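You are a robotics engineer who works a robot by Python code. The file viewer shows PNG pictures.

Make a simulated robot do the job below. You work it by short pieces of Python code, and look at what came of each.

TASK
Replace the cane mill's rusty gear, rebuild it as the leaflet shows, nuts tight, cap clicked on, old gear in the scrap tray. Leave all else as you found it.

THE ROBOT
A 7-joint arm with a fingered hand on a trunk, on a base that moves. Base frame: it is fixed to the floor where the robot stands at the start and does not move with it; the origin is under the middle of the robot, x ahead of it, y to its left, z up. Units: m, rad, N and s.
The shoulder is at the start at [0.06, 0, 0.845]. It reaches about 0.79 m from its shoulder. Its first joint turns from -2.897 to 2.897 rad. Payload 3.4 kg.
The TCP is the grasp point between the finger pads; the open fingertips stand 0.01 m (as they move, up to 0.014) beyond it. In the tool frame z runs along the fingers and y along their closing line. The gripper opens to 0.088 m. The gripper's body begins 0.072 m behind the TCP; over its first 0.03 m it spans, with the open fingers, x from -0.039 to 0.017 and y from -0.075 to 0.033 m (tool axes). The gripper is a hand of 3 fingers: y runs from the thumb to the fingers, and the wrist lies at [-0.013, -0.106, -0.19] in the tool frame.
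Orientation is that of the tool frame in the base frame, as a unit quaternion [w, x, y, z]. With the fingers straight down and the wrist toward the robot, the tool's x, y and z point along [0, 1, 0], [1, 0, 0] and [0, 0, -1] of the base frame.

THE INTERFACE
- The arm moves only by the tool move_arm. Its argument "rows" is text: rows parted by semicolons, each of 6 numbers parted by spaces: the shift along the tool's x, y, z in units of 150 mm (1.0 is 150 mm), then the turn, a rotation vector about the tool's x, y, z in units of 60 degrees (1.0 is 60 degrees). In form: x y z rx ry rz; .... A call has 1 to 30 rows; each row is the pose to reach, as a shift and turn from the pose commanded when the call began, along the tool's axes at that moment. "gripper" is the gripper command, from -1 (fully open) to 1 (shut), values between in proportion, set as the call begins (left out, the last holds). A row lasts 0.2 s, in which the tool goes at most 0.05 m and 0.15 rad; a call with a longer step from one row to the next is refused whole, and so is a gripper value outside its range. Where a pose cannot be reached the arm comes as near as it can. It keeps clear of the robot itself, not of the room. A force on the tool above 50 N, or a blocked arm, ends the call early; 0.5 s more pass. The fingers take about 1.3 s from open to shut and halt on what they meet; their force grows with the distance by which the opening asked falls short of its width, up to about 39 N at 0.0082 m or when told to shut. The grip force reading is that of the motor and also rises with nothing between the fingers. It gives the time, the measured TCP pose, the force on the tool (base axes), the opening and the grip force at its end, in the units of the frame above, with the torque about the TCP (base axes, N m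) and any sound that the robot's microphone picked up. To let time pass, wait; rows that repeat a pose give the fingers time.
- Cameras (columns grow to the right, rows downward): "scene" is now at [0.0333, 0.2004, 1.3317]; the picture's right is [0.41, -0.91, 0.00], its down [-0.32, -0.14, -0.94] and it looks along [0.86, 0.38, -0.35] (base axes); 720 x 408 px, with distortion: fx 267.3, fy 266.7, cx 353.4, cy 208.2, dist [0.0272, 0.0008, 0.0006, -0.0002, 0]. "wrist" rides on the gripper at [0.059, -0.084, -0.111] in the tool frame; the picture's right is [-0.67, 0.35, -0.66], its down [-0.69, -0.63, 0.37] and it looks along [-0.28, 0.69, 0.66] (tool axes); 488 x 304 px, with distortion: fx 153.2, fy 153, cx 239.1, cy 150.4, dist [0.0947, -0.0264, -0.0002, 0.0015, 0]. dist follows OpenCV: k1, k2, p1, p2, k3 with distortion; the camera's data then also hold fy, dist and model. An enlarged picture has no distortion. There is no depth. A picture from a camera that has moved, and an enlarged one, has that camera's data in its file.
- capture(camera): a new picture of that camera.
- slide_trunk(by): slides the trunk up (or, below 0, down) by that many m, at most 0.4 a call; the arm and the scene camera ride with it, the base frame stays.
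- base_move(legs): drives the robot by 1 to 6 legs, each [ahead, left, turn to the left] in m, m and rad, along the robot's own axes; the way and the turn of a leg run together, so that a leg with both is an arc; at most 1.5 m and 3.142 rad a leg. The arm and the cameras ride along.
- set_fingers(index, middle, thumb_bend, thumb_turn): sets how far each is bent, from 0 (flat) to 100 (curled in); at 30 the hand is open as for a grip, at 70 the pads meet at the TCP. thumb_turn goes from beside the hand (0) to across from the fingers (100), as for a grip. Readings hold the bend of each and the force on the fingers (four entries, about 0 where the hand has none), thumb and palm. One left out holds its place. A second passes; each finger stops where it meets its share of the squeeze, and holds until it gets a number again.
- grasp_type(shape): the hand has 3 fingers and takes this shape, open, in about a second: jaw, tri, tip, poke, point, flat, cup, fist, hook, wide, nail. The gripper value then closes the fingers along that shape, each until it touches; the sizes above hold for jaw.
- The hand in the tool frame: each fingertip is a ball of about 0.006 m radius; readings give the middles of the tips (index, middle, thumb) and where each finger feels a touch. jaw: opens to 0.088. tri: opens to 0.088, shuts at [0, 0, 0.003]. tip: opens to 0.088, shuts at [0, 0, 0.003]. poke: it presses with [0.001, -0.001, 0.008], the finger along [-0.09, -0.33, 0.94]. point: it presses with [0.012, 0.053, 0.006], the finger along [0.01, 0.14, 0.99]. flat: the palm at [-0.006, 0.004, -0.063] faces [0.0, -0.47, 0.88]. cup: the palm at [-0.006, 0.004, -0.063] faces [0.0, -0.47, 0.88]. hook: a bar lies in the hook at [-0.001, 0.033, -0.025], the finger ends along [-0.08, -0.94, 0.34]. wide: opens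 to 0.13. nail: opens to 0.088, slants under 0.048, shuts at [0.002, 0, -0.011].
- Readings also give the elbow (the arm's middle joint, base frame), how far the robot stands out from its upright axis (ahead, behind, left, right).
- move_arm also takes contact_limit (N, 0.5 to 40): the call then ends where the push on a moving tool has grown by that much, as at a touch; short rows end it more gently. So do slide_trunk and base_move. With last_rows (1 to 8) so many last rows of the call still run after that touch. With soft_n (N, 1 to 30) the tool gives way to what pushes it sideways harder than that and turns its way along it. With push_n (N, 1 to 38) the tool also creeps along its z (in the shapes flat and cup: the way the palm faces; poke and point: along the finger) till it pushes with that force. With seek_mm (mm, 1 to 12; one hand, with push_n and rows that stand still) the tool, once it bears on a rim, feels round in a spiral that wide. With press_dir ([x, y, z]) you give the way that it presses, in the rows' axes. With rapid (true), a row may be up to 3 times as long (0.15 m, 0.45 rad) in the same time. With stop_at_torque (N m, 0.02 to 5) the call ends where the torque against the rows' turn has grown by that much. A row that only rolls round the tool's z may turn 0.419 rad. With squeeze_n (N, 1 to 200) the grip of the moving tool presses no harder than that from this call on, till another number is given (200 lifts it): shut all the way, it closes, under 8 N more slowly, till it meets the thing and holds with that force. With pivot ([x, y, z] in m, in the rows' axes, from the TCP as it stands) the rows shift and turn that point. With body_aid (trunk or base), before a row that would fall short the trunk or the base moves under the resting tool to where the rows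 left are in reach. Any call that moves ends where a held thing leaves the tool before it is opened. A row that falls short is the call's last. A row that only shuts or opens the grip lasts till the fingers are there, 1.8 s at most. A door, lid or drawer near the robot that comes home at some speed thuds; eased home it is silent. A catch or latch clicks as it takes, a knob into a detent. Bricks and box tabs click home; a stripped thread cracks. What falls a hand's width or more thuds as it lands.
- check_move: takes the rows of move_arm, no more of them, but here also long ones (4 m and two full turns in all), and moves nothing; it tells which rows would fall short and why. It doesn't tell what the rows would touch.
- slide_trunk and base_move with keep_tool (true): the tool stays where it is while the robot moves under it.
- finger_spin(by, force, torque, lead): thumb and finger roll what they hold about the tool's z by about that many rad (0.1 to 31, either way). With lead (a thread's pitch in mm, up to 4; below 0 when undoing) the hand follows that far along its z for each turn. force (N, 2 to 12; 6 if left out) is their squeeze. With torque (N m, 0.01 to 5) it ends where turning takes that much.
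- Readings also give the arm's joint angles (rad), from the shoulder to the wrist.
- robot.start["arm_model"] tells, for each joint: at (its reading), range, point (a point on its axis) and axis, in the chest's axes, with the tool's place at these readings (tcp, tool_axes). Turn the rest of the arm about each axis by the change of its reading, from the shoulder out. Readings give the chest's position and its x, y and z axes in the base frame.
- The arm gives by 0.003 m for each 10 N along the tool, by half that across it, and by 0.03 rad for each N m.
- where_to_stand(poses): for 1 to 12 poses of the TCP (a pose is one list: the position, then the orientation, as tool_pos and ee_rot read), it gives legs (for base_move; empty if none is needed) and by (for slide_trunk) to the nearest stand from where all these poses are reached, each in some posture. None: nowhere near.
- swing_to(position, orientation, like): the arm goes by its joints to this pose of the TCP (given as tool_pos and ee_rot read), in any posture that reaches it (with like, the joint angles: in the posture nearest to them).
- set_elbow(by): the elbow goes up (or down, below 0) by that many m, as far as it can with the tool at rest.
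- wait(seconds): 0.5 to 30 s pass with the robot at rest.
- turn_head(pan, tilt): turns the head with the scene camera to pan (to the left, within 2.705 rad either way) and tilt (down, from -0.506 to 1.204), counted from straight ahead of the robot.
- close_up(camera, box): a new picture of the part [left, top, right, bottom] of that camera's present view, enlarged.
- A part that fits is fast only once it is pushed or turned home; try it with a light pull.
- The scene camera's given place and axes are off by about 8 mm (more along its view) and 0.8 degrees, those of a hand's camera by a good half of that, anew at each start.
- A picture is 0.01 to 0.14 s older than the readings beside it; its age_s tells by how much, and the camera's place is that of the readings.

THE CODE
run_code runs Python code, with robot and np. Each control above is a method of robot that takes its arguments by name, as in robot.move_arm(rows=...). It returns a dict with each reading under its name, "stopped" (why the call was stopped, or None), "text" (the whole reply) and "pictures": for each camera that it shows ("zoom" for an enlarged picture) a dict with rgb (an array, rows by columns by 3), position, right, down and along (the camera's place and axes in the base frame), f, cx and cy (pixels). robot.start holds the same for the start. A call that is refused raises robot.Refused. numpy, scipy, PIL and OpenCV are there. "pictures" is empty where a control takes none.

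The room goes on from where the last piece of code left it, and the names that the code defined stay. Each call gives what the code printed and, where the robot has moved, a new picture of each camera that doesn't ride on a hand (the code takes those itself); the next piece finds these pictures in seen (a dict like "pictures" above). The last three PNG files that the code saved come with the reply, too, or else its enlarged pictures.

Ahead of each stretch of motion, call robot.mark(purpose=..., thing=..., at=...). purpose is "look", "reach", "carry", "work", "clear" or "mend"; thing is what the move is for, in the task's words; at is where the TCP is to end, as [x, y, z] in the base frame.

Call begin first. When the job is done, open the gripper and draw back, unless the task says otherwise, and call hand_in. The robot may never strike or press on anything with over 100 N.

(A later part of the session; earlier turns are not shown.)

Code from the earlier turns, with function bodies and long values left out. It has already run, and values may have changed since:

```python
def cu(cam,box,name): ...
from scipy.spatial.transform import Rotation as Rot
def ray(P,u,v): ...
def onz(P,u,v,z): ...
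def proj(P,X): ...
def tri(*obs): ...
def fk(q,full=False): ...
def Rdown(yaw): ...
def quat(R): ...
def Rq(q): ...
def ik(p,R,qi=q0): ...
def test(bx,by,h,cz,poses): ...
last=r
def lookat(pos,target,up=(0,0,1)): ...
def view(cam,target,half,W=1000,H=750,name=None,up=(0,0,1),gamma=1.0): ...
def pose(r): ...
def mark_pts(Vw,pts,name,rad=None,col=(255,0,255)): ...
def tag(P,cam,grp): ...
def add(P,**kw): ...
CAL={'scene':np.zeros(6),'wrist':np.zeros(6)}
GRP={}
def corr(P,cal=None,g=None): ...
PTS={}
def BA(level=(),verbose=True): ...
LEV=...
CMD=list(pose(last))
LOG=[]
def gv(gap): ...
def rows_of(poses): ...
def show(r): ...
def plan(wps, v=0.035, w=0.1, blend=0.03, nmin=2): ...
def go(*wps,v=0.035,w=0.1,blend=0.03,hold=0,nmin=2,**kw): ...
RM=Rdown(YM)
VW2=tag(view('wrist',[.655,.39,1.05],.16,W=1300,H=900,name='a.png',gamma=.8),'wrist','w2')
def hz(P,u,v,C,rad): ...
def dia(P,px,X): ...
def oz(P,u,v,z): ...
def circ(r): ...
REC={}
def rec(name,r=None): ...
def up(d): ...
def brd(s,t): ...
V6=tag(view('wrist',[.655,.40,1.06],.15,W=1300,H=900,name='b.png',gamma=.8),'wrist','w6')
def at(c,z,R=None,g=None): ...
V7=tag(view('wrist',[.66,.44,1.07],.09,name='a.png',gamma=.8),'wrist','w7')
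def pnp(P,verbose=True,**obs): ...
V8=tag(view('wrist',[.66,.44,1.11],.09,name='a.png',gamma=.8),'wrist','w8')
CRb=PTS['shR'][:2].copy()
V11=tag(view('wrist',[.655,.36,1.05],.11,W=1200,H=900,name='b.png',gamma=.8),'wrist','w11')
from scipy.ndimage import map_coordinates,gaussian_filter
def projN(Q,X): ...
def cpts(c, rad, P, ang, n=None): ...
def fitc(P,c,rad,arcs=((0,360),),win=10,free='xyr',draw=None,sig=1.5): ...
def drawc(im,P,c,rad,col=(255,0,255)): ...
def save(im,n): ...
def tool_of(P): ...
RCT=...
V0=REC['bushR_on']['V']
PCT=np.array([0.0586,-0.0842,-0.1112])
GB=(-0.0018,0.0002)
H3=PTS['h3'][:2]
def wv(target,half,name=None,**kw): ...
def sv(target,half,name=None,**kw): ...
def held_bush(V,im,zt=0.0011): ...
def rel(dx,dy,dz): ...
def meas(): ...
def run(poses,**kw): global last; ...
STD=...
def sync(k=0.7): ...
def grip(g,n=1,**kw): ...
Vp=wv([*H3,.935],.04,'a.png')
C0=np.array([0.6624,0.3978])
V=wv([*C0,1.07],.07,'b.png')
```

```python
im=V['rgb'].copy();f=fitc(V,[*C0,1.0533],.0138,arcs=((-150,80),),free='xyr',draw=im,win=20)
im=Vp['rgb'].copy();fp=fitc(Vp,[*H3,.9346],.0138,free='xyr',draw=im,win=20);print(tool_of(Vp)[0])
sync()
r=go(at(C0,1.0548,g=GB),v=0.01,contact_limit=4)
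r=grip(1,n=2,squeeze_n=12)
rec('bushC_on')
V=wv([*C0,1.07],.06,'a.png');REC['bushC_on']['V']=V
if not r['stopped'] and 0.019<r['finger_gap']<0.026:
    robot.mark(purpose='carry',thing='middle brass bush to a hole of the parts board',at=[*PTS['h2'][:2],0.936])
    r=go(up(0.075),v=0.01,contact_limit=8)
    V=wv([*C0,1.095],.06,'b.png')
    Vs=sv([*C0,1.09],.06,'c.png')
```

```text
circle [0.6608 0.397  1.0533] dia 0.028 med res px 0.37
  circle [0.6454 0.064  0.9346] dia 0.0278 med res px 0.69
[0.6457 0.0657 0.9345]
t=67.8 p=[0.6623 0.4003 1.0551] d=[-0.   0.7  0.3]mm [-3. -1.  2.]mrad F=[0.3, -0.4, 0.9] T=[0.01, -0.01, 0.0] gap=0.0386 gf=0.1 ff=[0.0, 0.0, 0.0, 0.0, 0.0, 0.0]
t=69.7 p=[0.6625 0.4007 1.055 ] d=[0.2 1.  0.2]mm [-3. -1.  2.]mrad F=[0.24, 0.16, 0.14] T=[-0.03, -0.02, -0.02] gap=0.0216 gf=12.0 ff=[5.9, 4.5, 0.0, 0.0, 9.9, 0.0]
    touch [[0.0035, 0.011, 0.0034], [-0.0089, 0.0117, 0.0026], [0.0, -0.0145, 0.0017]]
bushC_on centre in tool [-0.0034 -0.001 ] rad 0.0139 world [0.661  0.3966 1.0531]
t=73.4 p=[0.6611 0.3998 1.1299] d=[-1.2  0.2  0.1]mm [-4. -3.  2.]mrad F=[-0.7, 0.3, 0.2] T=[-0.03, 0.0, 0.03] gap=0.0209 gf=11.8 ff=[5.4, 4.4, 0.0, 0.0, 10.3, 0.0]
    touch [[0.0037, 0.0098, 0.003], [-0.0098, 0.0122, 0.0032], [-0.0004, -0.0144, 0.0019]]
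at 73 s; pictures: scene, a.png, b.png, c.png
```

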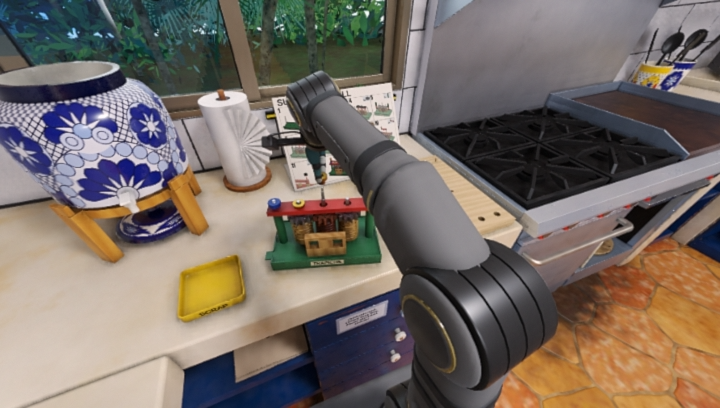

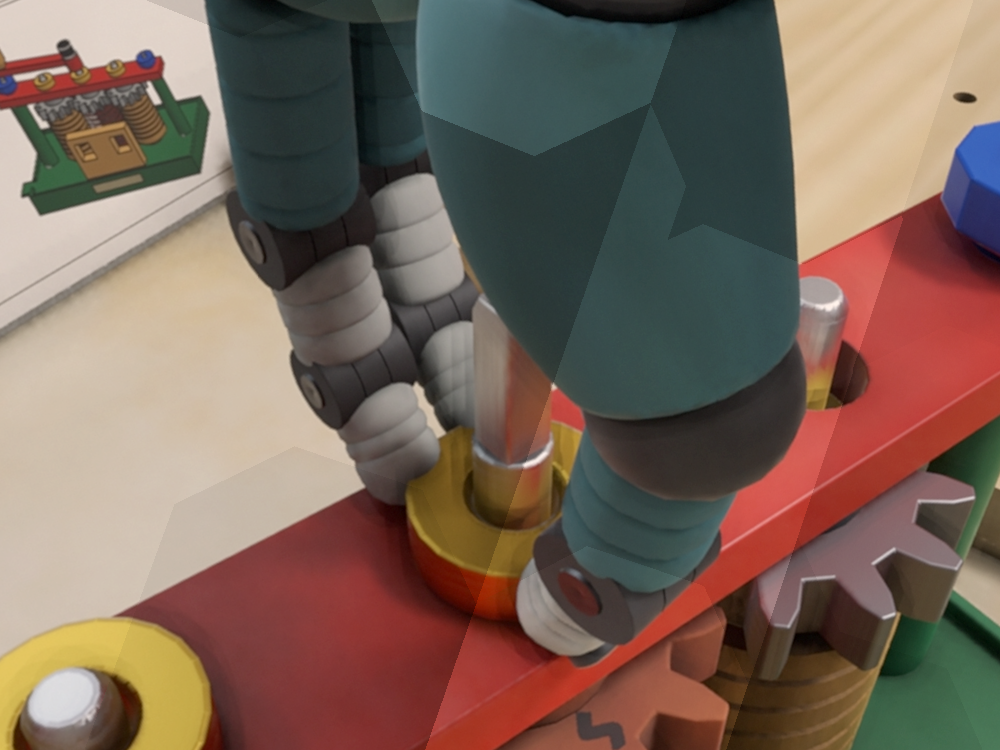

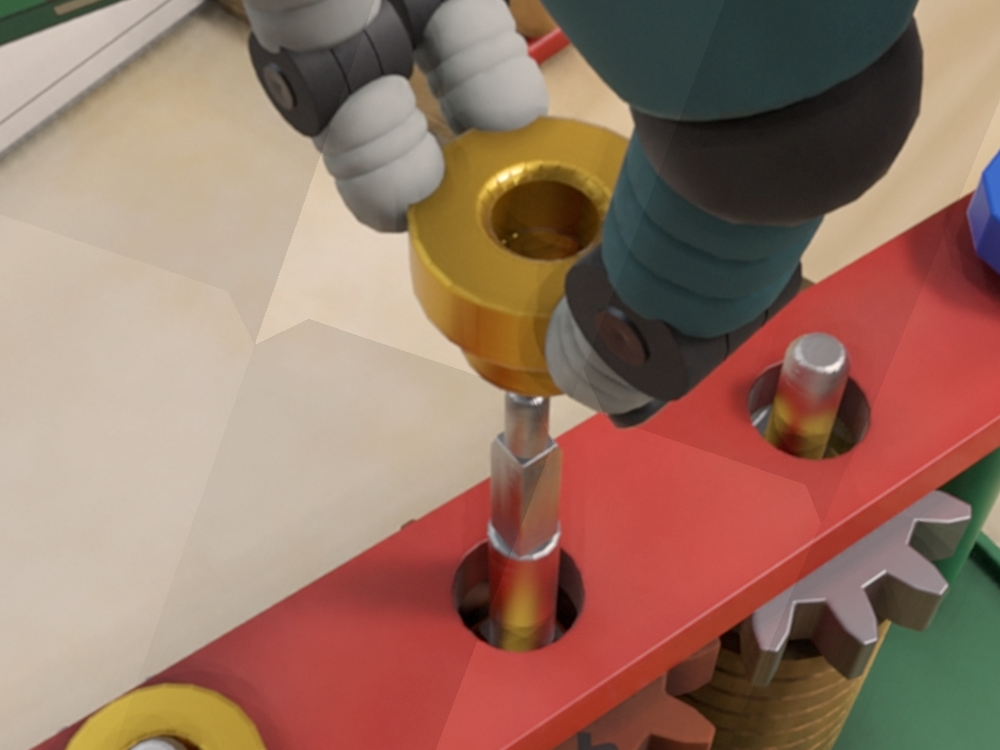

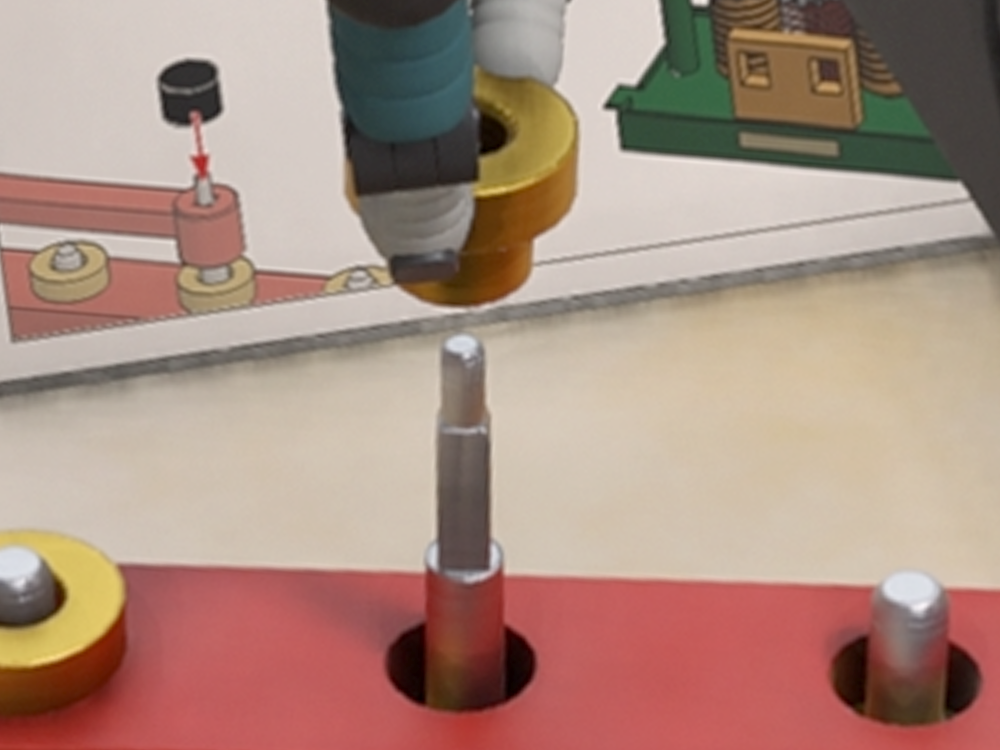

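```python
def coarse(P,c,circles,rng=.004,step=.0004):
    Q=corr(P);img=gaussian_filter(P['rgb'].astype(float),(2,2,0));gy,gx=np.gradient(img,axis=(0,1));best=(-1,None)
    base=[]
    for dz,rad,arcs in circles:
        ang=np.concatenate([np.arange(a,b,5.) for a,b in arcs]);cc=np.array(c)+[0,0,dz]
        X=cpts(cc,rad,Q,ang);t=projN(Q,cpts(cc,rad,Q,ang+.5))-projN(Q,X);n=np.c_[t[:,1],-t[:,0]];n/=np.linalg.norm(n,axis=1)[:,None];base.append((X,n))
    X=np.vstack([b[0] for b in base]);n=np.vstack([b[1] for b in base]);H,W=img.shape[:2]
    for dx in np.arange(-rng,rng+1e-9,step):
        for dy in np.arange(-rng,rng+1e-9,step):
            uv=np.round(projN(Q,X+[dx,dy,0])).astype(int);u=np.clip(uv[:,0],0,W-1);v=np.clip(uv[:,1],0,H-1)
            s=np.minimum(np.linalg.norm(gx[v,u]*n[:,:1]+gy[v,u]*n[:,1:],axis=1),6).mean()
            if s>best[0]:best=(s,np.array(c)+[dx,dy,0])
    return best[1]
AB=((-95,-5),(140,165),(195,215))
def held_bush(V,im,zt=0.0008):
    p,R=tool_of(V);c=coarse(V,p+R@[-.002,0,zt],[(0,.0139,AB),(0,.0065,((100,360),))])
    a=fitc(V,c,.0139,arcs=AB,free='xy',draw=im,win=6)
    b=fitc(V,a[:3],.0066,arcs=((110,360),),free='xy',draw=im,win=6)
    print('  in tool',R.T@(a[:3]-p),R.T@(b[:3]-p));m=(a[:3]+b[:3])/2;return m,(R.T@(m-p))[:2]
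im=V['rgb'].copy();fb,g=held_bush(V,im,0.0012)
hc=fitc(V,coarse(V,[*C0,1.0453],[(0,.0097,((-120,120),))]),.0097,arcs=((-120,120),),free='xyz',draw=im,win=6)
hr=fitc(V,coarse(V,[*CRb,1.0453],[(0,.0097,((-120,120),))]),.0097,arcs=((-120,120),),free='xyz',draw=im,win=6)
save(im,'b.png')
H2=PTS['h2'][:2]
r=go(([0.657,0.34,1.135],RM),([0.640,0.21,1.11],RM),at(H2,1.01,g=g),at(H2,0.971,g=g),blend=0.04)
def sight(H,zt):
    V=wv([*H,.95],.05);im=V['rgb'].copy()
    fb,g=held_bush(V,im,zt)
    h=fitc(V,coarse(V,[*H,.9266],[(0,.0097,((-130,130),))]),.0097,arcs=((-130,130),),draw=im,win=6,free='xyz')
    off=h[:2]-fb[:2];print('offset hole-bush mm',off*1000,'height',fb[2]-h[2]);save(im,'a.png');return off,fb[2]-h[2]
off,hh=sight(H2,0.0012)
```

```text
circle [0.66   0.3964 1.1282] dia 0.0278 med res px 1.61
  circle [0.6597 0.3964 1.1282] dia 0.0132 med res px 1.1
  in tool [-0.0031 -0.001   0.0012] [-0.0031 -0.0012  0.0012]
  circle [0.6619 0.3974 1.0444] dia 0.0194 med res px 0.51
  circle [0.6577 0.3412 1.0456] dia 0.0194 med res px 0.48
t=76.8 p=[0.6332 0.1222 0.9692] d=[-0.3  0.5 -1.8]mm [-3. -2.  1.]mrad F=[0.0, 0.1, -0.3] T=[0.01, 0.0, 0.02] gap=0.0204 gf=11.9 ff=[5.3, 4.3, 0.1, 0.0, 9.8, 0.0]
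    touch [[0.0031, 0.0097, 0.0034], [-0.0091, 0.0117, 0.0032], [-0.0004, -0.014, 0.0022]]
  circle [0.6328 0.1179 0.9674] dia 0.0278 med res px 1.62
  circle [0.632  0.1179 0.9674] dia 0.0132 med res px 1.58
  in tool [-0.0039 -0.001   0.0012] [-0.004  -0.0019  0.0012]
  circle [0.6332 0.1184 0.925 ] dia 0.0194 med res px 0.44
offset hole-bush mm [0.8209 0.4624] height 0.04235104652310173
at 77 s; pictures: scene, b.png, a.png
```

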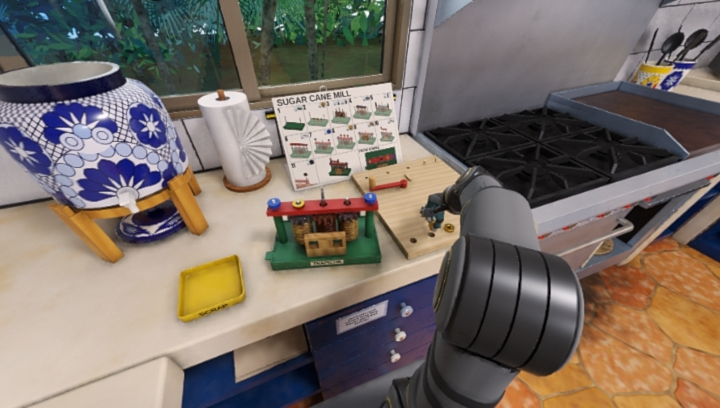

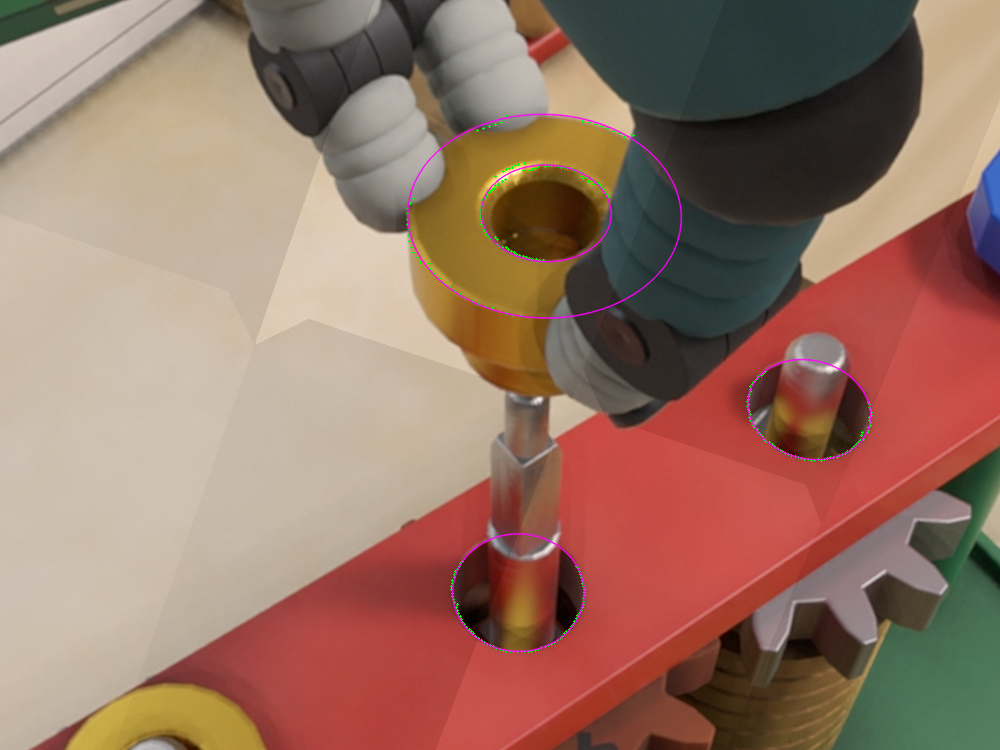

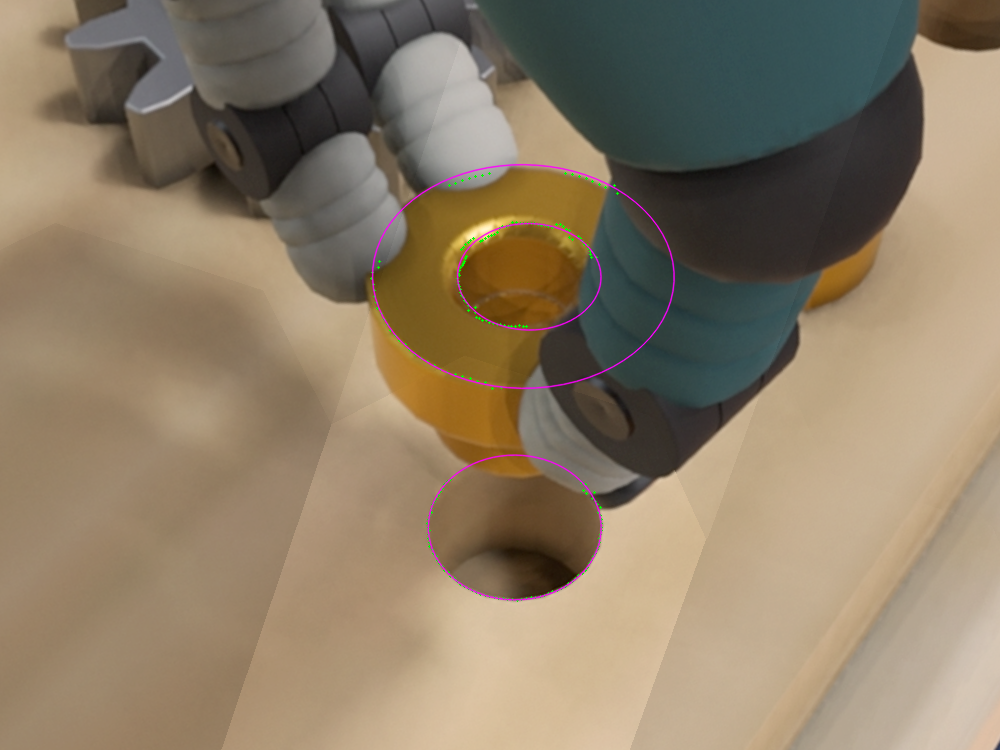

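```python
r=go(rel(.0006,-.0005,-.017),v=0.01)
r=go(up(-0.022),v=0.005,contact_limit=3)
V=wv([*H2,.935],.04,'a.png')
```

```text
t=77.8 p=[0.6339 0.1221 0.9539] d=[-0.2  0.9 -0.1]mm [-3. -1.  0.]mrad F=[-0.2, 0.1, -0.5] T=[0.02, 0.01, -0.01] gap=0.0204 gf=12.0 ff=[5.4, 4.4, 0.1, 0.0, 9.8, 0.1]
    touch [[0.0023, 0.0102, 0.0032], [-0.0091, 0.0113, 0.0036], [-0.0002, -0.0144, 0.0016]]
t=79.8 p=[0.635  0.1201 0.9362] d=[ 0.9 -1.1 -0. ]mm [-4. -2.  1.]mrad F=[0.2, -0.3, 1.5] T=[-0.01, 0.03, 0.0] gap=0.0204 gf=12.2 ff=[5.6, 4.3, 0.1, 0.0, 10.3, 0.1]
   STOP stopped in row 6: the force on the tool changed by as much as was asked; the commanded pose now lies on the row's line, as far along as the tool got
    touch [[0.0032, 0.0094, 0.0034], [-0.0091, 0.0121, 0.0032], [0.0002, -0.0139, 0.0021]]
at 80 s; pictures: scene, a.png
```

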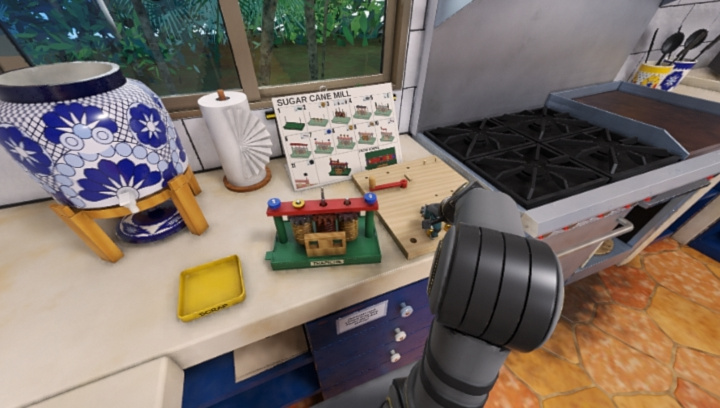

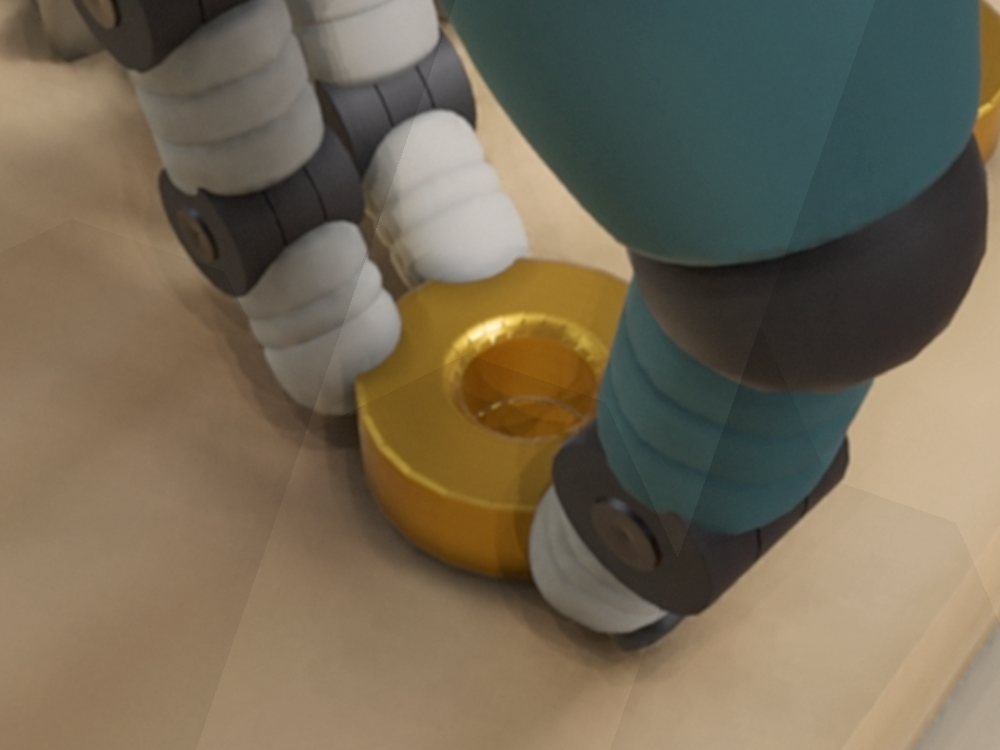

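```python
rec('bushC_park')
robot.mark(purpose='clear',thing='middle brass bush',at=list(CMD[0]+[0,0,.06]))
r=grip(gv(0.038))
C0=np.array([0.6618,0.3975]);CRb=np.array([0.6580,0.3411]);CLb=np.array([0.6657,0.4542])
robot.mark(purpose='reach',thing='left brass bush',at=[*CLb,1.055])
r=go(up(0.07),([0.64,0.22,1.13],RM),at(CLb,1.135,g=GB),at(CLb,1.082,g=GB),blend=0.035)
V=wv([*CLb,1.06],.06);im=V['rgb'].copy()
f=fitc(V,coarse(V,[*CLb,1.0533],[(0,.0139,((-150,50),))]),.0139,arcs=((-150,50),),free='xy',draw=im,win=6);save(im,'b.png');print(tool_of(V)[0])
sync(.5)
r=go(at(CLb,1.0548,g=GB),v=0.008,contact_limit=4)
r=grip(1,n=2,squeeze_n=12)
rec('bushL_on')
if not r['stopped'] and 0.019<r['finger_gap']<0.026:
    robot.mark(purpose='carry',thing='left brass bush to a hole of the parts board',at=[*PTS['h1'][:2],0.936])
    r=go(up(0.042),v=0.008,contact_limit=8)
    V=wv([*CLb,1.075],.05);im=V['rgb'].copy();fb,g=held_bush(V,im,0.0012)
    hl=fitc(V,coarse(V,[*CLb,1.0453],[(0,.0097,((-120,120),))]),.0097,arcs=((-120,120),),free='xyz',draw=im,win=6);save(im,'a.png')
```

```text
bushC_park centre in tool [-0.0056 -0.0013] rad 0.0139 world [0.633  0.1146 0.9339]
t=81.1 p=[0.6348 0.1202 0.936 ] d=[ 0.7 -1.  -0.2]mm [-4. -2.  1.]mrad F=[0.33, -0.01, 0.57] T=[0.01, 0.02, 0.05] gap=0.0374 gf=0.0 ff=[0.1, 0.0, 0.1, 0.1, 0.0, 0.0]
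t=85.7 p=[0.665  0.4567 1.0781] d=[-0.6  0.7 -3.9]mm [-4. -1. -1.]mrad F=[0.1, -0.3, 0.4] T=[-0.02, -0.04, -0.01] gap=0.0377 gf=0.1 ff=[0.0, 0.1, 0.0, 0.0, 0.0, 0.0]
  circle [0.6651 0.4545 1.0533] dia 0.0278 med res px 0.46
[0.6651 0.4561 1.078 ]
t=87.4 p=[0.6656 0.4558 1.0545] d=[-0.  -0.2 -0.3]mm [-2. -3.  1.]mrad F=[0.4, -0.9, 1.0] T=[0.04, -0.01, 0.0] gap=0.0377 gf=0.1 ff=[0.0, 0.0, 0.0, 0.0, 0.1, 0.0]
t=88.9 p=[0.6656 0.4559 1.0544] d=[ 0.  -0.2 -0.4]mm [-2. -3.  2.]mrad F=[0.55, 0.02, 0.39] T=[0.01, -0.02, 0.01] gap=0.0225 gf=8.3 ff=[6.0, 3.5, 0.0, 0.1, 7.6, 0.0]
    touch [[0.0044, 0.0145, 0.0043], [-0.0064, 0.013, 0.0026], [0.0001, -0.0124, 0.0017]]
bushL_on centre in tool [0.0007 0.0013] rad 0.0137 world [0.6669 0.4575 1.0528]
t=91.2 p=[0.6659 0.4567 1.0962] d=[ 0.2  0.7 -0.6]mm [-3. -2.  1.]mrad F=[0.1, 0.1, -0.2] T=[0.02, -0.02, -0.03] gap=0.0206 gf=8.8 ff=[5.2, 3.8, 0.1, 0.0, 8.2, 0.0]
    touch [[0.003, 0.0129, 0.0036], [-0.007, 0.0135, 0.0037], [-0.0001, -0.0127, 0.0015]]
  circle [0.6655 0.4549 1.0945] dia 0.0278 med res px 3.23
  circle [0.6652 0.4547 1.0945] dia 0.0132 med res px 1.37
  in tool [-0.0015 -0.0005  0.0012] [-0.0017 -0.0008  0.0012]
  circle [0.6657 0.4543 1.0451] dia 0.0194 med res px 0.5
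at 91 s; pictures: scene, b.png, a.png
```

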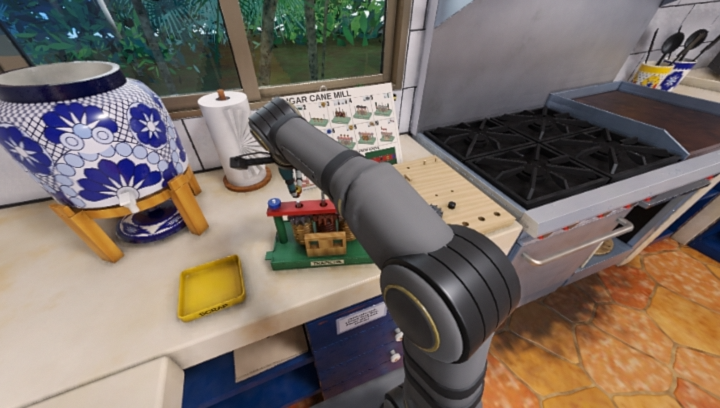

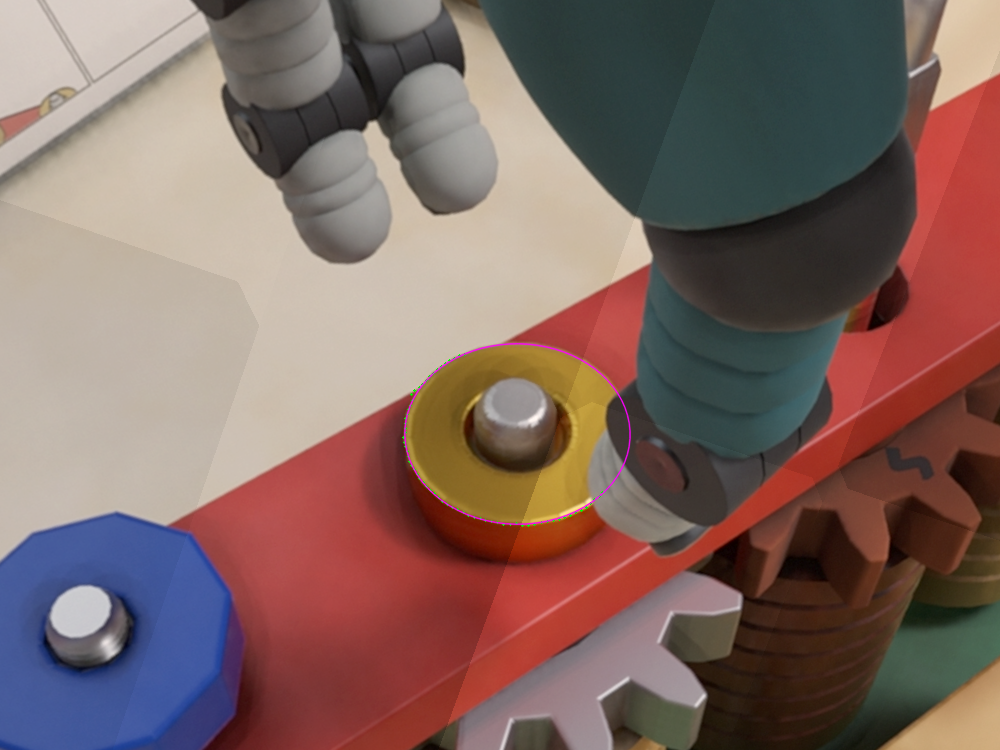

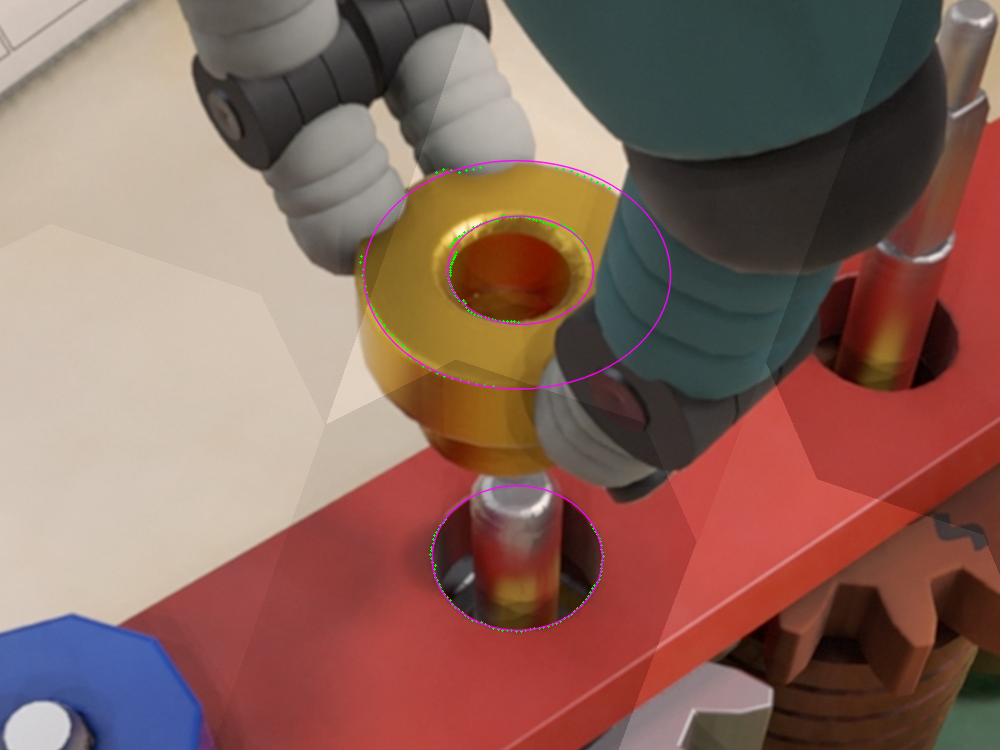

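```python
p,R=tool_of(V);c=oz(V,509,267,p[2]-.0012);gL=(R.T@(c-p))[:2];print(gL)
H1=PTS['h1'][:2]
r=go(([0.660,0.445,1.137],RM),([0.635,0.30,1.13],RM),at(H1,1.06,g=gL),at(H1,0.971,g=gL),blend=0.04)
def sight2(H,g,zt,zh=.9266,name='a.png',arcs=((-130,130),)):
    V=wv([*H,zh+.024],.05);im=V['rgb'].copy();p,R=tool_of(V);fb=p+R@[g[0],g[1],zt]
    drawc(im,V,fb,.014);drawc(im,V,fb,.0068)
    h=fitc(V,coarse(V,[*H,zh],[(0,.0097,arcs)]),.0097,arcs=arcs,draw=im,win=6,free='xyz')
    off=h[:2]-fb[:2];print('offset hole-bush mm',off*1000,'height',fb[2]-h[2]);save(im,name);return off,fb[2]-h[2],V
off,hh,V=sight2(H1,gL,.0012)
```

```text
[-0.001  -0.0001]
t=94.8 p=[0.6205 0.1755 0.9708] d=[ 0.9  1.2 -0.2]mm [-3. -0.  0.]mrad F=[0.3, 1.0, -1.2] T=[0.01, 0.0, 0.0] gap=0.0198 gf=9.0 ff=[5.1, 4.5, 0.1, 0.1, 7.8, 0.1]
    touch [[0.003, 0.0128, 0.0033], [-0.007, 0.0129, 0.0023], [0.0, -0.0132, 0.0018]]
  circle [0.6187 0.1737 0.9248] dia 0.0194 med res px 0.26
offset hole-bush mm [-1.4551 -0.6743] height 0.04419182629823282
at 95 s; pictures: scene, a.png
```

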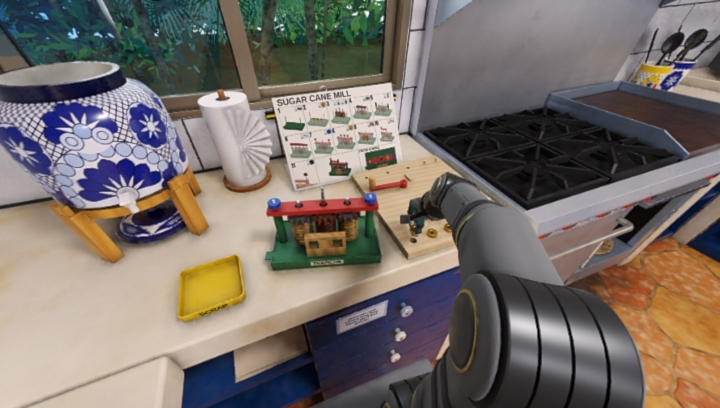

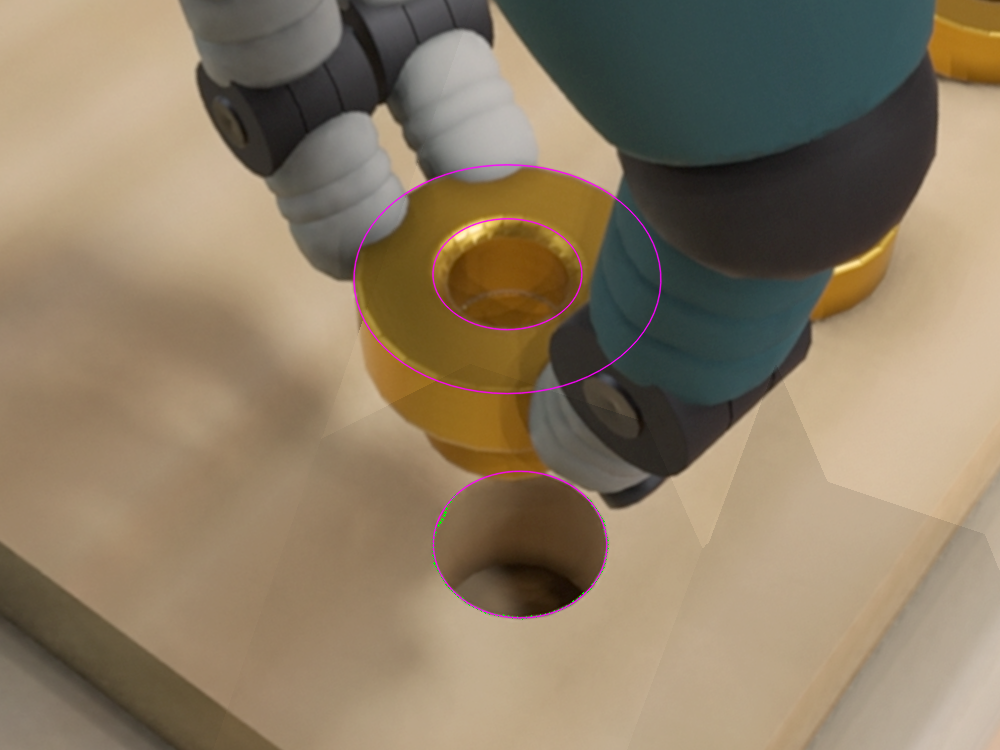

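```python
r=go(rel(off[0],off[1],-.018),v=0.01)
r=go(up(-0.022),v=0.005,contact_limit=3)
rec('bushL_park')
V=wv([*H1,.935],.04,'a.png')
Vs=sv([.66,.40,1.05],.15,'b.png',W=1400,H=700)
```

```text
t=96.0 p=[0.6185 0.1729 0.9534] d=[ 0.3 -0.6  0.4]mm [-3. -3.  0.]mrad F=[-0.3, 0.2, -1.1] T=[-0.02, 0.02, 0.03] gap=0.0205 gf=8.8 ff=[4.9, 4.4, 0.0, 0.1, 7.9, 0.0]
    touch [[0.0032, 0.0131, 0.0031], [-0.0067, 0.0124, 0.0033], [0.0006, -0.0127, 0.0024]]
t=97.4 p=[0.618  0.1733 0.9461] d=[-0.1 -0.3 -0.1]mm [-4. -2.  1.]mrad F=[1.5, -0.4, -0.9] T=[0.01, 0.02, 0.01] gap=0.0205 gf=9.5 ff=[6.4, 5.6, 0.0, 0.0, 8.2, 0.1]
   STOP stopped in row 4: the force on the tool changed by as much as was asked; the commanded pose now lies on the row's line, as far along as the tool got
    touch [[0.003, 0.0128, 0.0028], [-0.0068, 0.0127, 0.0022], [0.0003, -0.0126, 0.0017]]
bushL_park centre in tool [-0.0018  0.0005] rad 0.0132 world [0.6183 0.1715 0.9444]
at 97 s; pictures: scene, a.png, b.png
```

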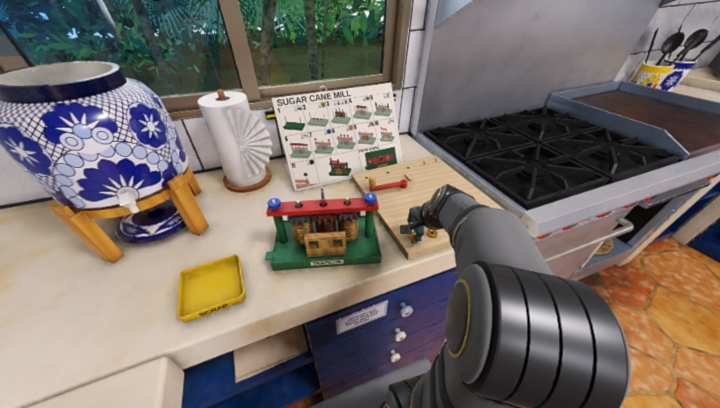

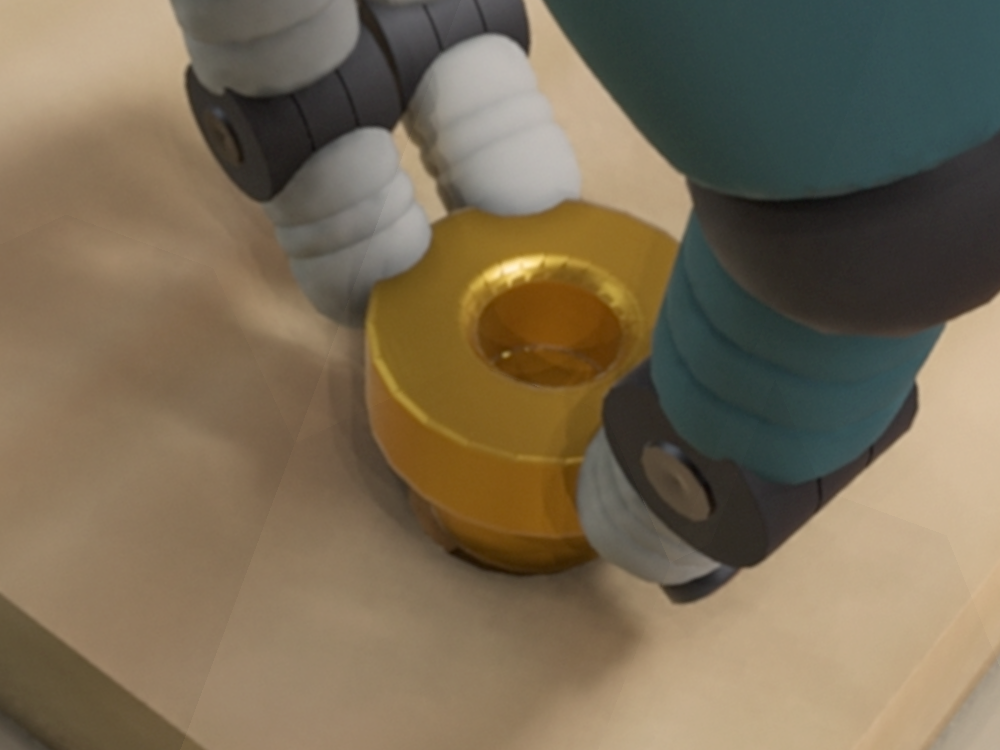

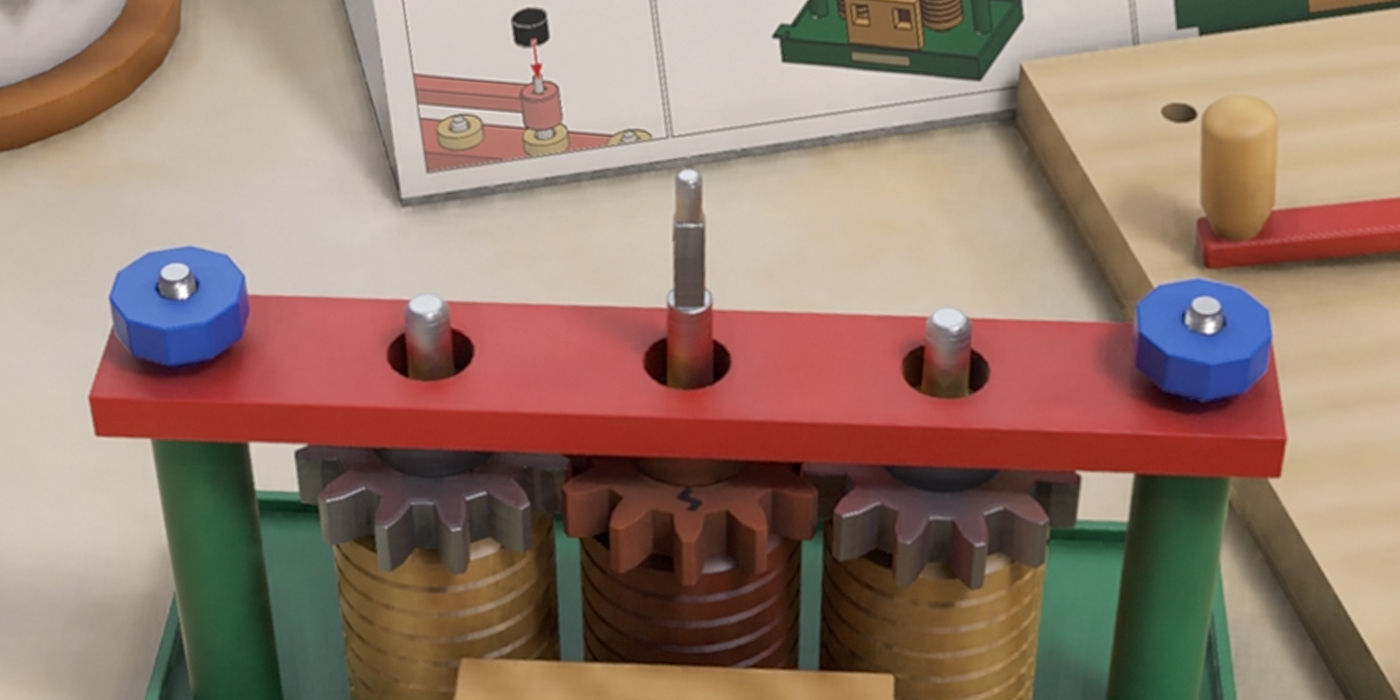

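```python
r=run([rel(.0008,.0010,0.0003),rel(.0008,.001,-.002),rel(.0008,.001,-.005),rel(.0008,.001,-.008),rel(.0008,.001,-.011),rel(.0008,.001,-.014)],contact_limit=3)
rec('bushL_park')
V=wv([*H1,.935],.04,'a.png')
```

```text
t=99.3 p=[0.6183 0.1743 0.9357] d=[-0.6 -0.3  0.1]mm [-3. -2.  1.]mrad F=[-0.8, -0.1, 0.7] T=[-0.02, -0.01, 0.01] gap=0.0208 gf=9.6 ff=[6.7, 5.1, 0.0, 0.1, 9.3, 0.1]
   STOP stopped in row 6: the force on the tool changed by as much as was asked; the commanded pose now lies on the row's line, as far along as the tool got
    touch [[0.0043, 0.0128, 0.0033], [-0.007, 0.0127, 0.0032], [0.0003, -0.0136, 0.0029]]
bushL_park centre in tool [-0.0012  0.0001] rad 0.0138 world [0.6175 0.1732 0.9335]
at 99 s; pictures: scene, a.png
```

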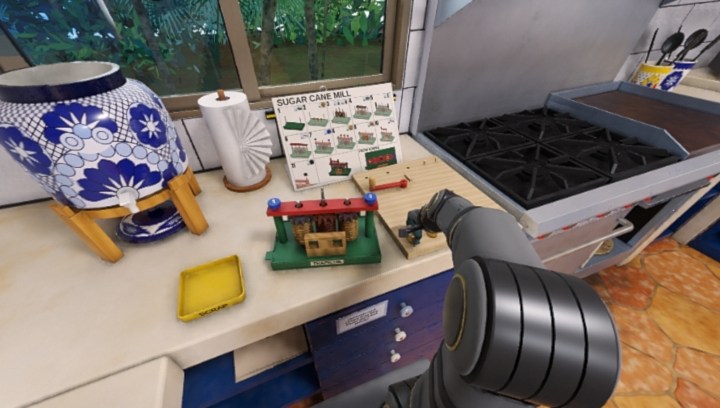

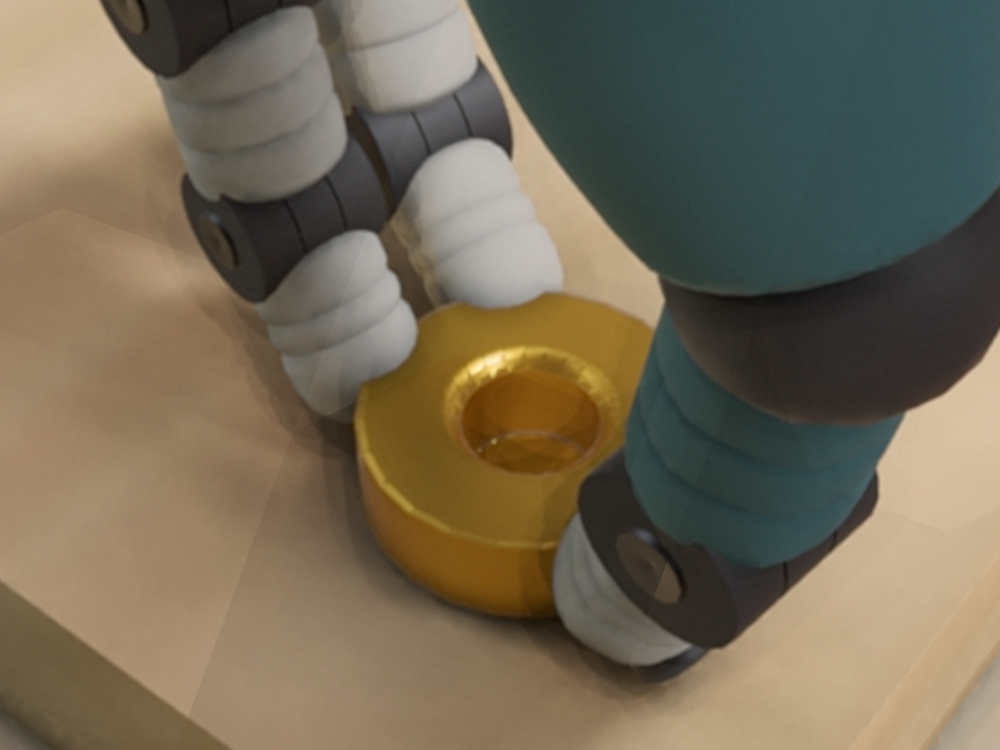

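```python
robot.mark(purpose='clear',thing='left brass bush',at=list(CMD[0]+[0,0,.06]))
r=grip(gv(0.038))
NR=np.array([0.6544,0.2863]);NL=np.array([0.6695,0.5092])
robot.mark(purpose='reach',thing='right nut',at=[*NR,1.058])
r=go(up(0.13),at(NR,1.115,g=(0,0)),at(NR,1.092,g=(0,0)),blend=0.04)
r=robot.grasp_type(shape='tip');last=r;print(r['text'])
V=wv([*NR,1.065],.06,'a.png')
Vs=sv([*NR,1.08],.08,'b.png')
```

```text
t=101.2 p=[0.6192 0.1738 0.9355] d=[ 0.2 -0.8 -0.1]mm [-3. -3.  2.]mrad F=[-0.05, 0.26, 1.01] T=[0.0, -0.01, -0.01] gap=0.0381 gf=0.0 ff=[0.6, 0.3, 0.0, 0.0, 0.0, 0.0]
    touch [[0.0088, 0.0265, 0.01], [-0.0046, 0.0252, 0.0098], None]
t=104.0 p=[0.6545 0.2876 1.0922] d=[0.1 1.3 0.2]mm [-3. -0. -0.]mrad F=[0.4, 1.4, -0.1] T=[0.0, -0.01, -0.01] gap=0.0378 gf=0.1 ff=[0.1, 0.1, 0.0, 0.1, 0.0, 0.1]
time_s: 104.9
tool_pos: [0.6541, 0.2876, 1.0919]
ee_rot: [0.002, 0.731, 0.683, 0.0]
force: [0.1, -0.7, 0.7]
ft_torque: [-0.01, 0.02, 0.03]
finger_gap: 0.0812
gripper_force: 0.1
shape: tip
bend: [32.0, 91.0, 33.0, 97.0]
finger forces: [0.1, 0.1, 0.0, 0.0, 0.0, 0.0]
fingertips: [[-0.0002, 0.0466, 0.0029], [-0.007, -0.0037, -0.036], [-0.0003, -0.0501, 0.001]]
joint angles: [0.082, -0.162, -0.113, 1.761, -0.08, 0.897, 0.098]
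elbow: [0.2346, 0.2792, 1.2552]
trunk travel left (down, up): [-0.468, 0.122]
robot x, y, heading: [0.1883, 0.273, 0.2]
stands out: [0.516, 0.28, 0.275, 0.269]
chest position: [0.185, 0.2727, 0.9956]
chest axes: [[0.9797, 0.2003, 0.0005], [-0.2003, 0.9797, -0.0004], [-0.0006, 0.0003, 1.0]]
head pan, tilt: [-0.349, 0.719]
at 105 s; pictures: scene, a.png, b.png
```

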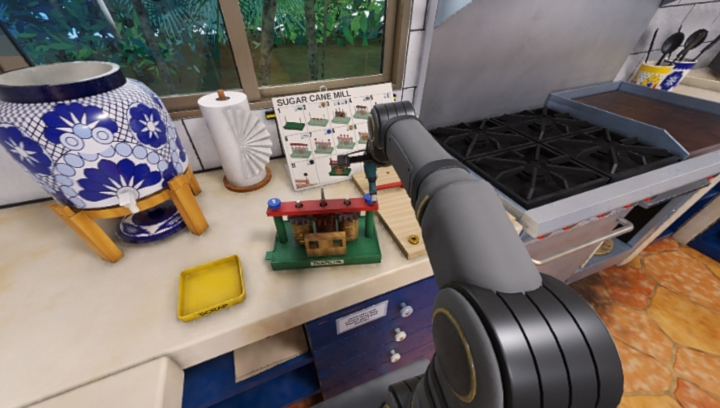

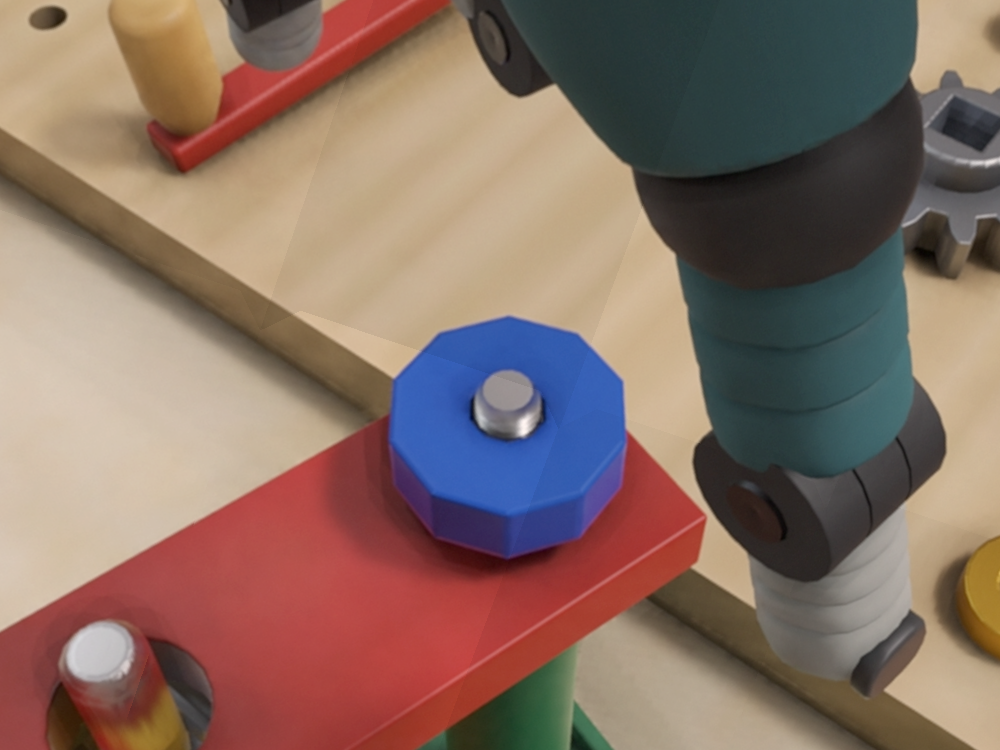

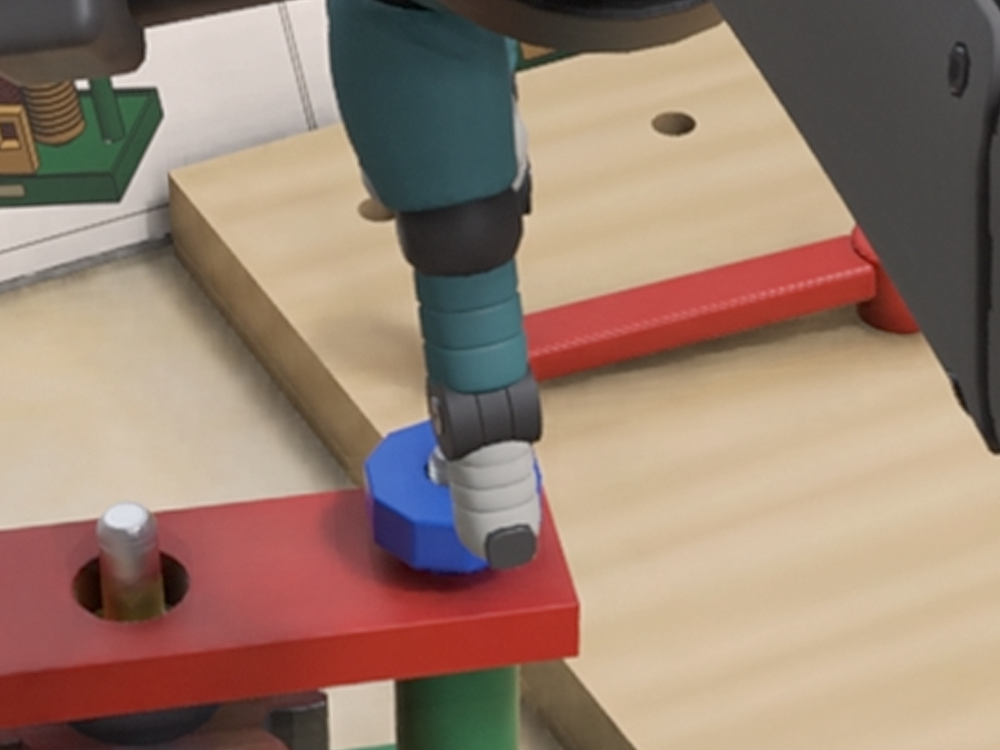

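```python
add(V,brFR=(706,518),studR=(508,389),shR=(101,650),hb1=(47,17))
BA(LEV,verbose=False);print(CAL,GRP[V['grp']]*1000,{k:PTS[k] for k in('pin','shR','shL','studR','studL')},tool_of(V)[0])
vs=[(509,316),(583,334),(623,380),(627,440),(583,492),(510,513),(432,494),(390,440),(393,380),(436,334)]
for z in(1.060,1.061,1.062):
    X=np.array([oz(V,*uv,z) for uv in vs]);c=X.mean(0);print(z,c,np.linalg.norm(X-c,axis=1).mean(),np.degrees(np.arctan2(*(X-c)[:,1::-1].T))%36)
print(hz(V,510,513,NR,.015),hz(V,510,558,NR,.015))
VN0=wv([*NR,1.063],.012,'a.png')
```

```text
{'scene': array([ 0.0062,  0.0055, -0.0142,  0.0086, -0.0001,  0.0077]), 'wrist': array([ 0.0011, -0.0016,  0.0004,  0.0051,  0.0009, -0.0006])} [-0.3047 -0.4916 -0.2369 -0.7574 -0.1737  0.8776] {'pin': array([0.6622, 0.3972, 1.096 ]), 'shR': array([0.6591, 0.3409, 1.0586]), 'shL': array([0.6666, 0.455 , 1.0587]), 'studR': array([0.6548, 0.2864, 1.065 ]), 'studL': array([0.6699, 0.5094, 1.0651])} [0.6543 0.2869 1.092 ]
1.06 [0.6552 0.2859 1.06  ] 0.015042374814850648 [32.4407 30.096  32.5225 33.3492 33.0451 33.2704 32.1799 32.1274 33.1547 34.5959]
1.061 [0.6547 0.2864 1.061 ] 0.014937828915637427 [32.4407 30.096  32.5225 33.3492 33.0451 33.2704 32.1799 32.1274 33.1547 34.5959]
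1.062 [0.6541 0.2868 1.062 ] 0.014833283016424198 [32.4407 30.096  32.5225 33.3492 33.0451 33.2704 32.1799 32.1274 33.1547 34.5959]
1.0617 1.0513
at 105 s; pictures: a.png
```

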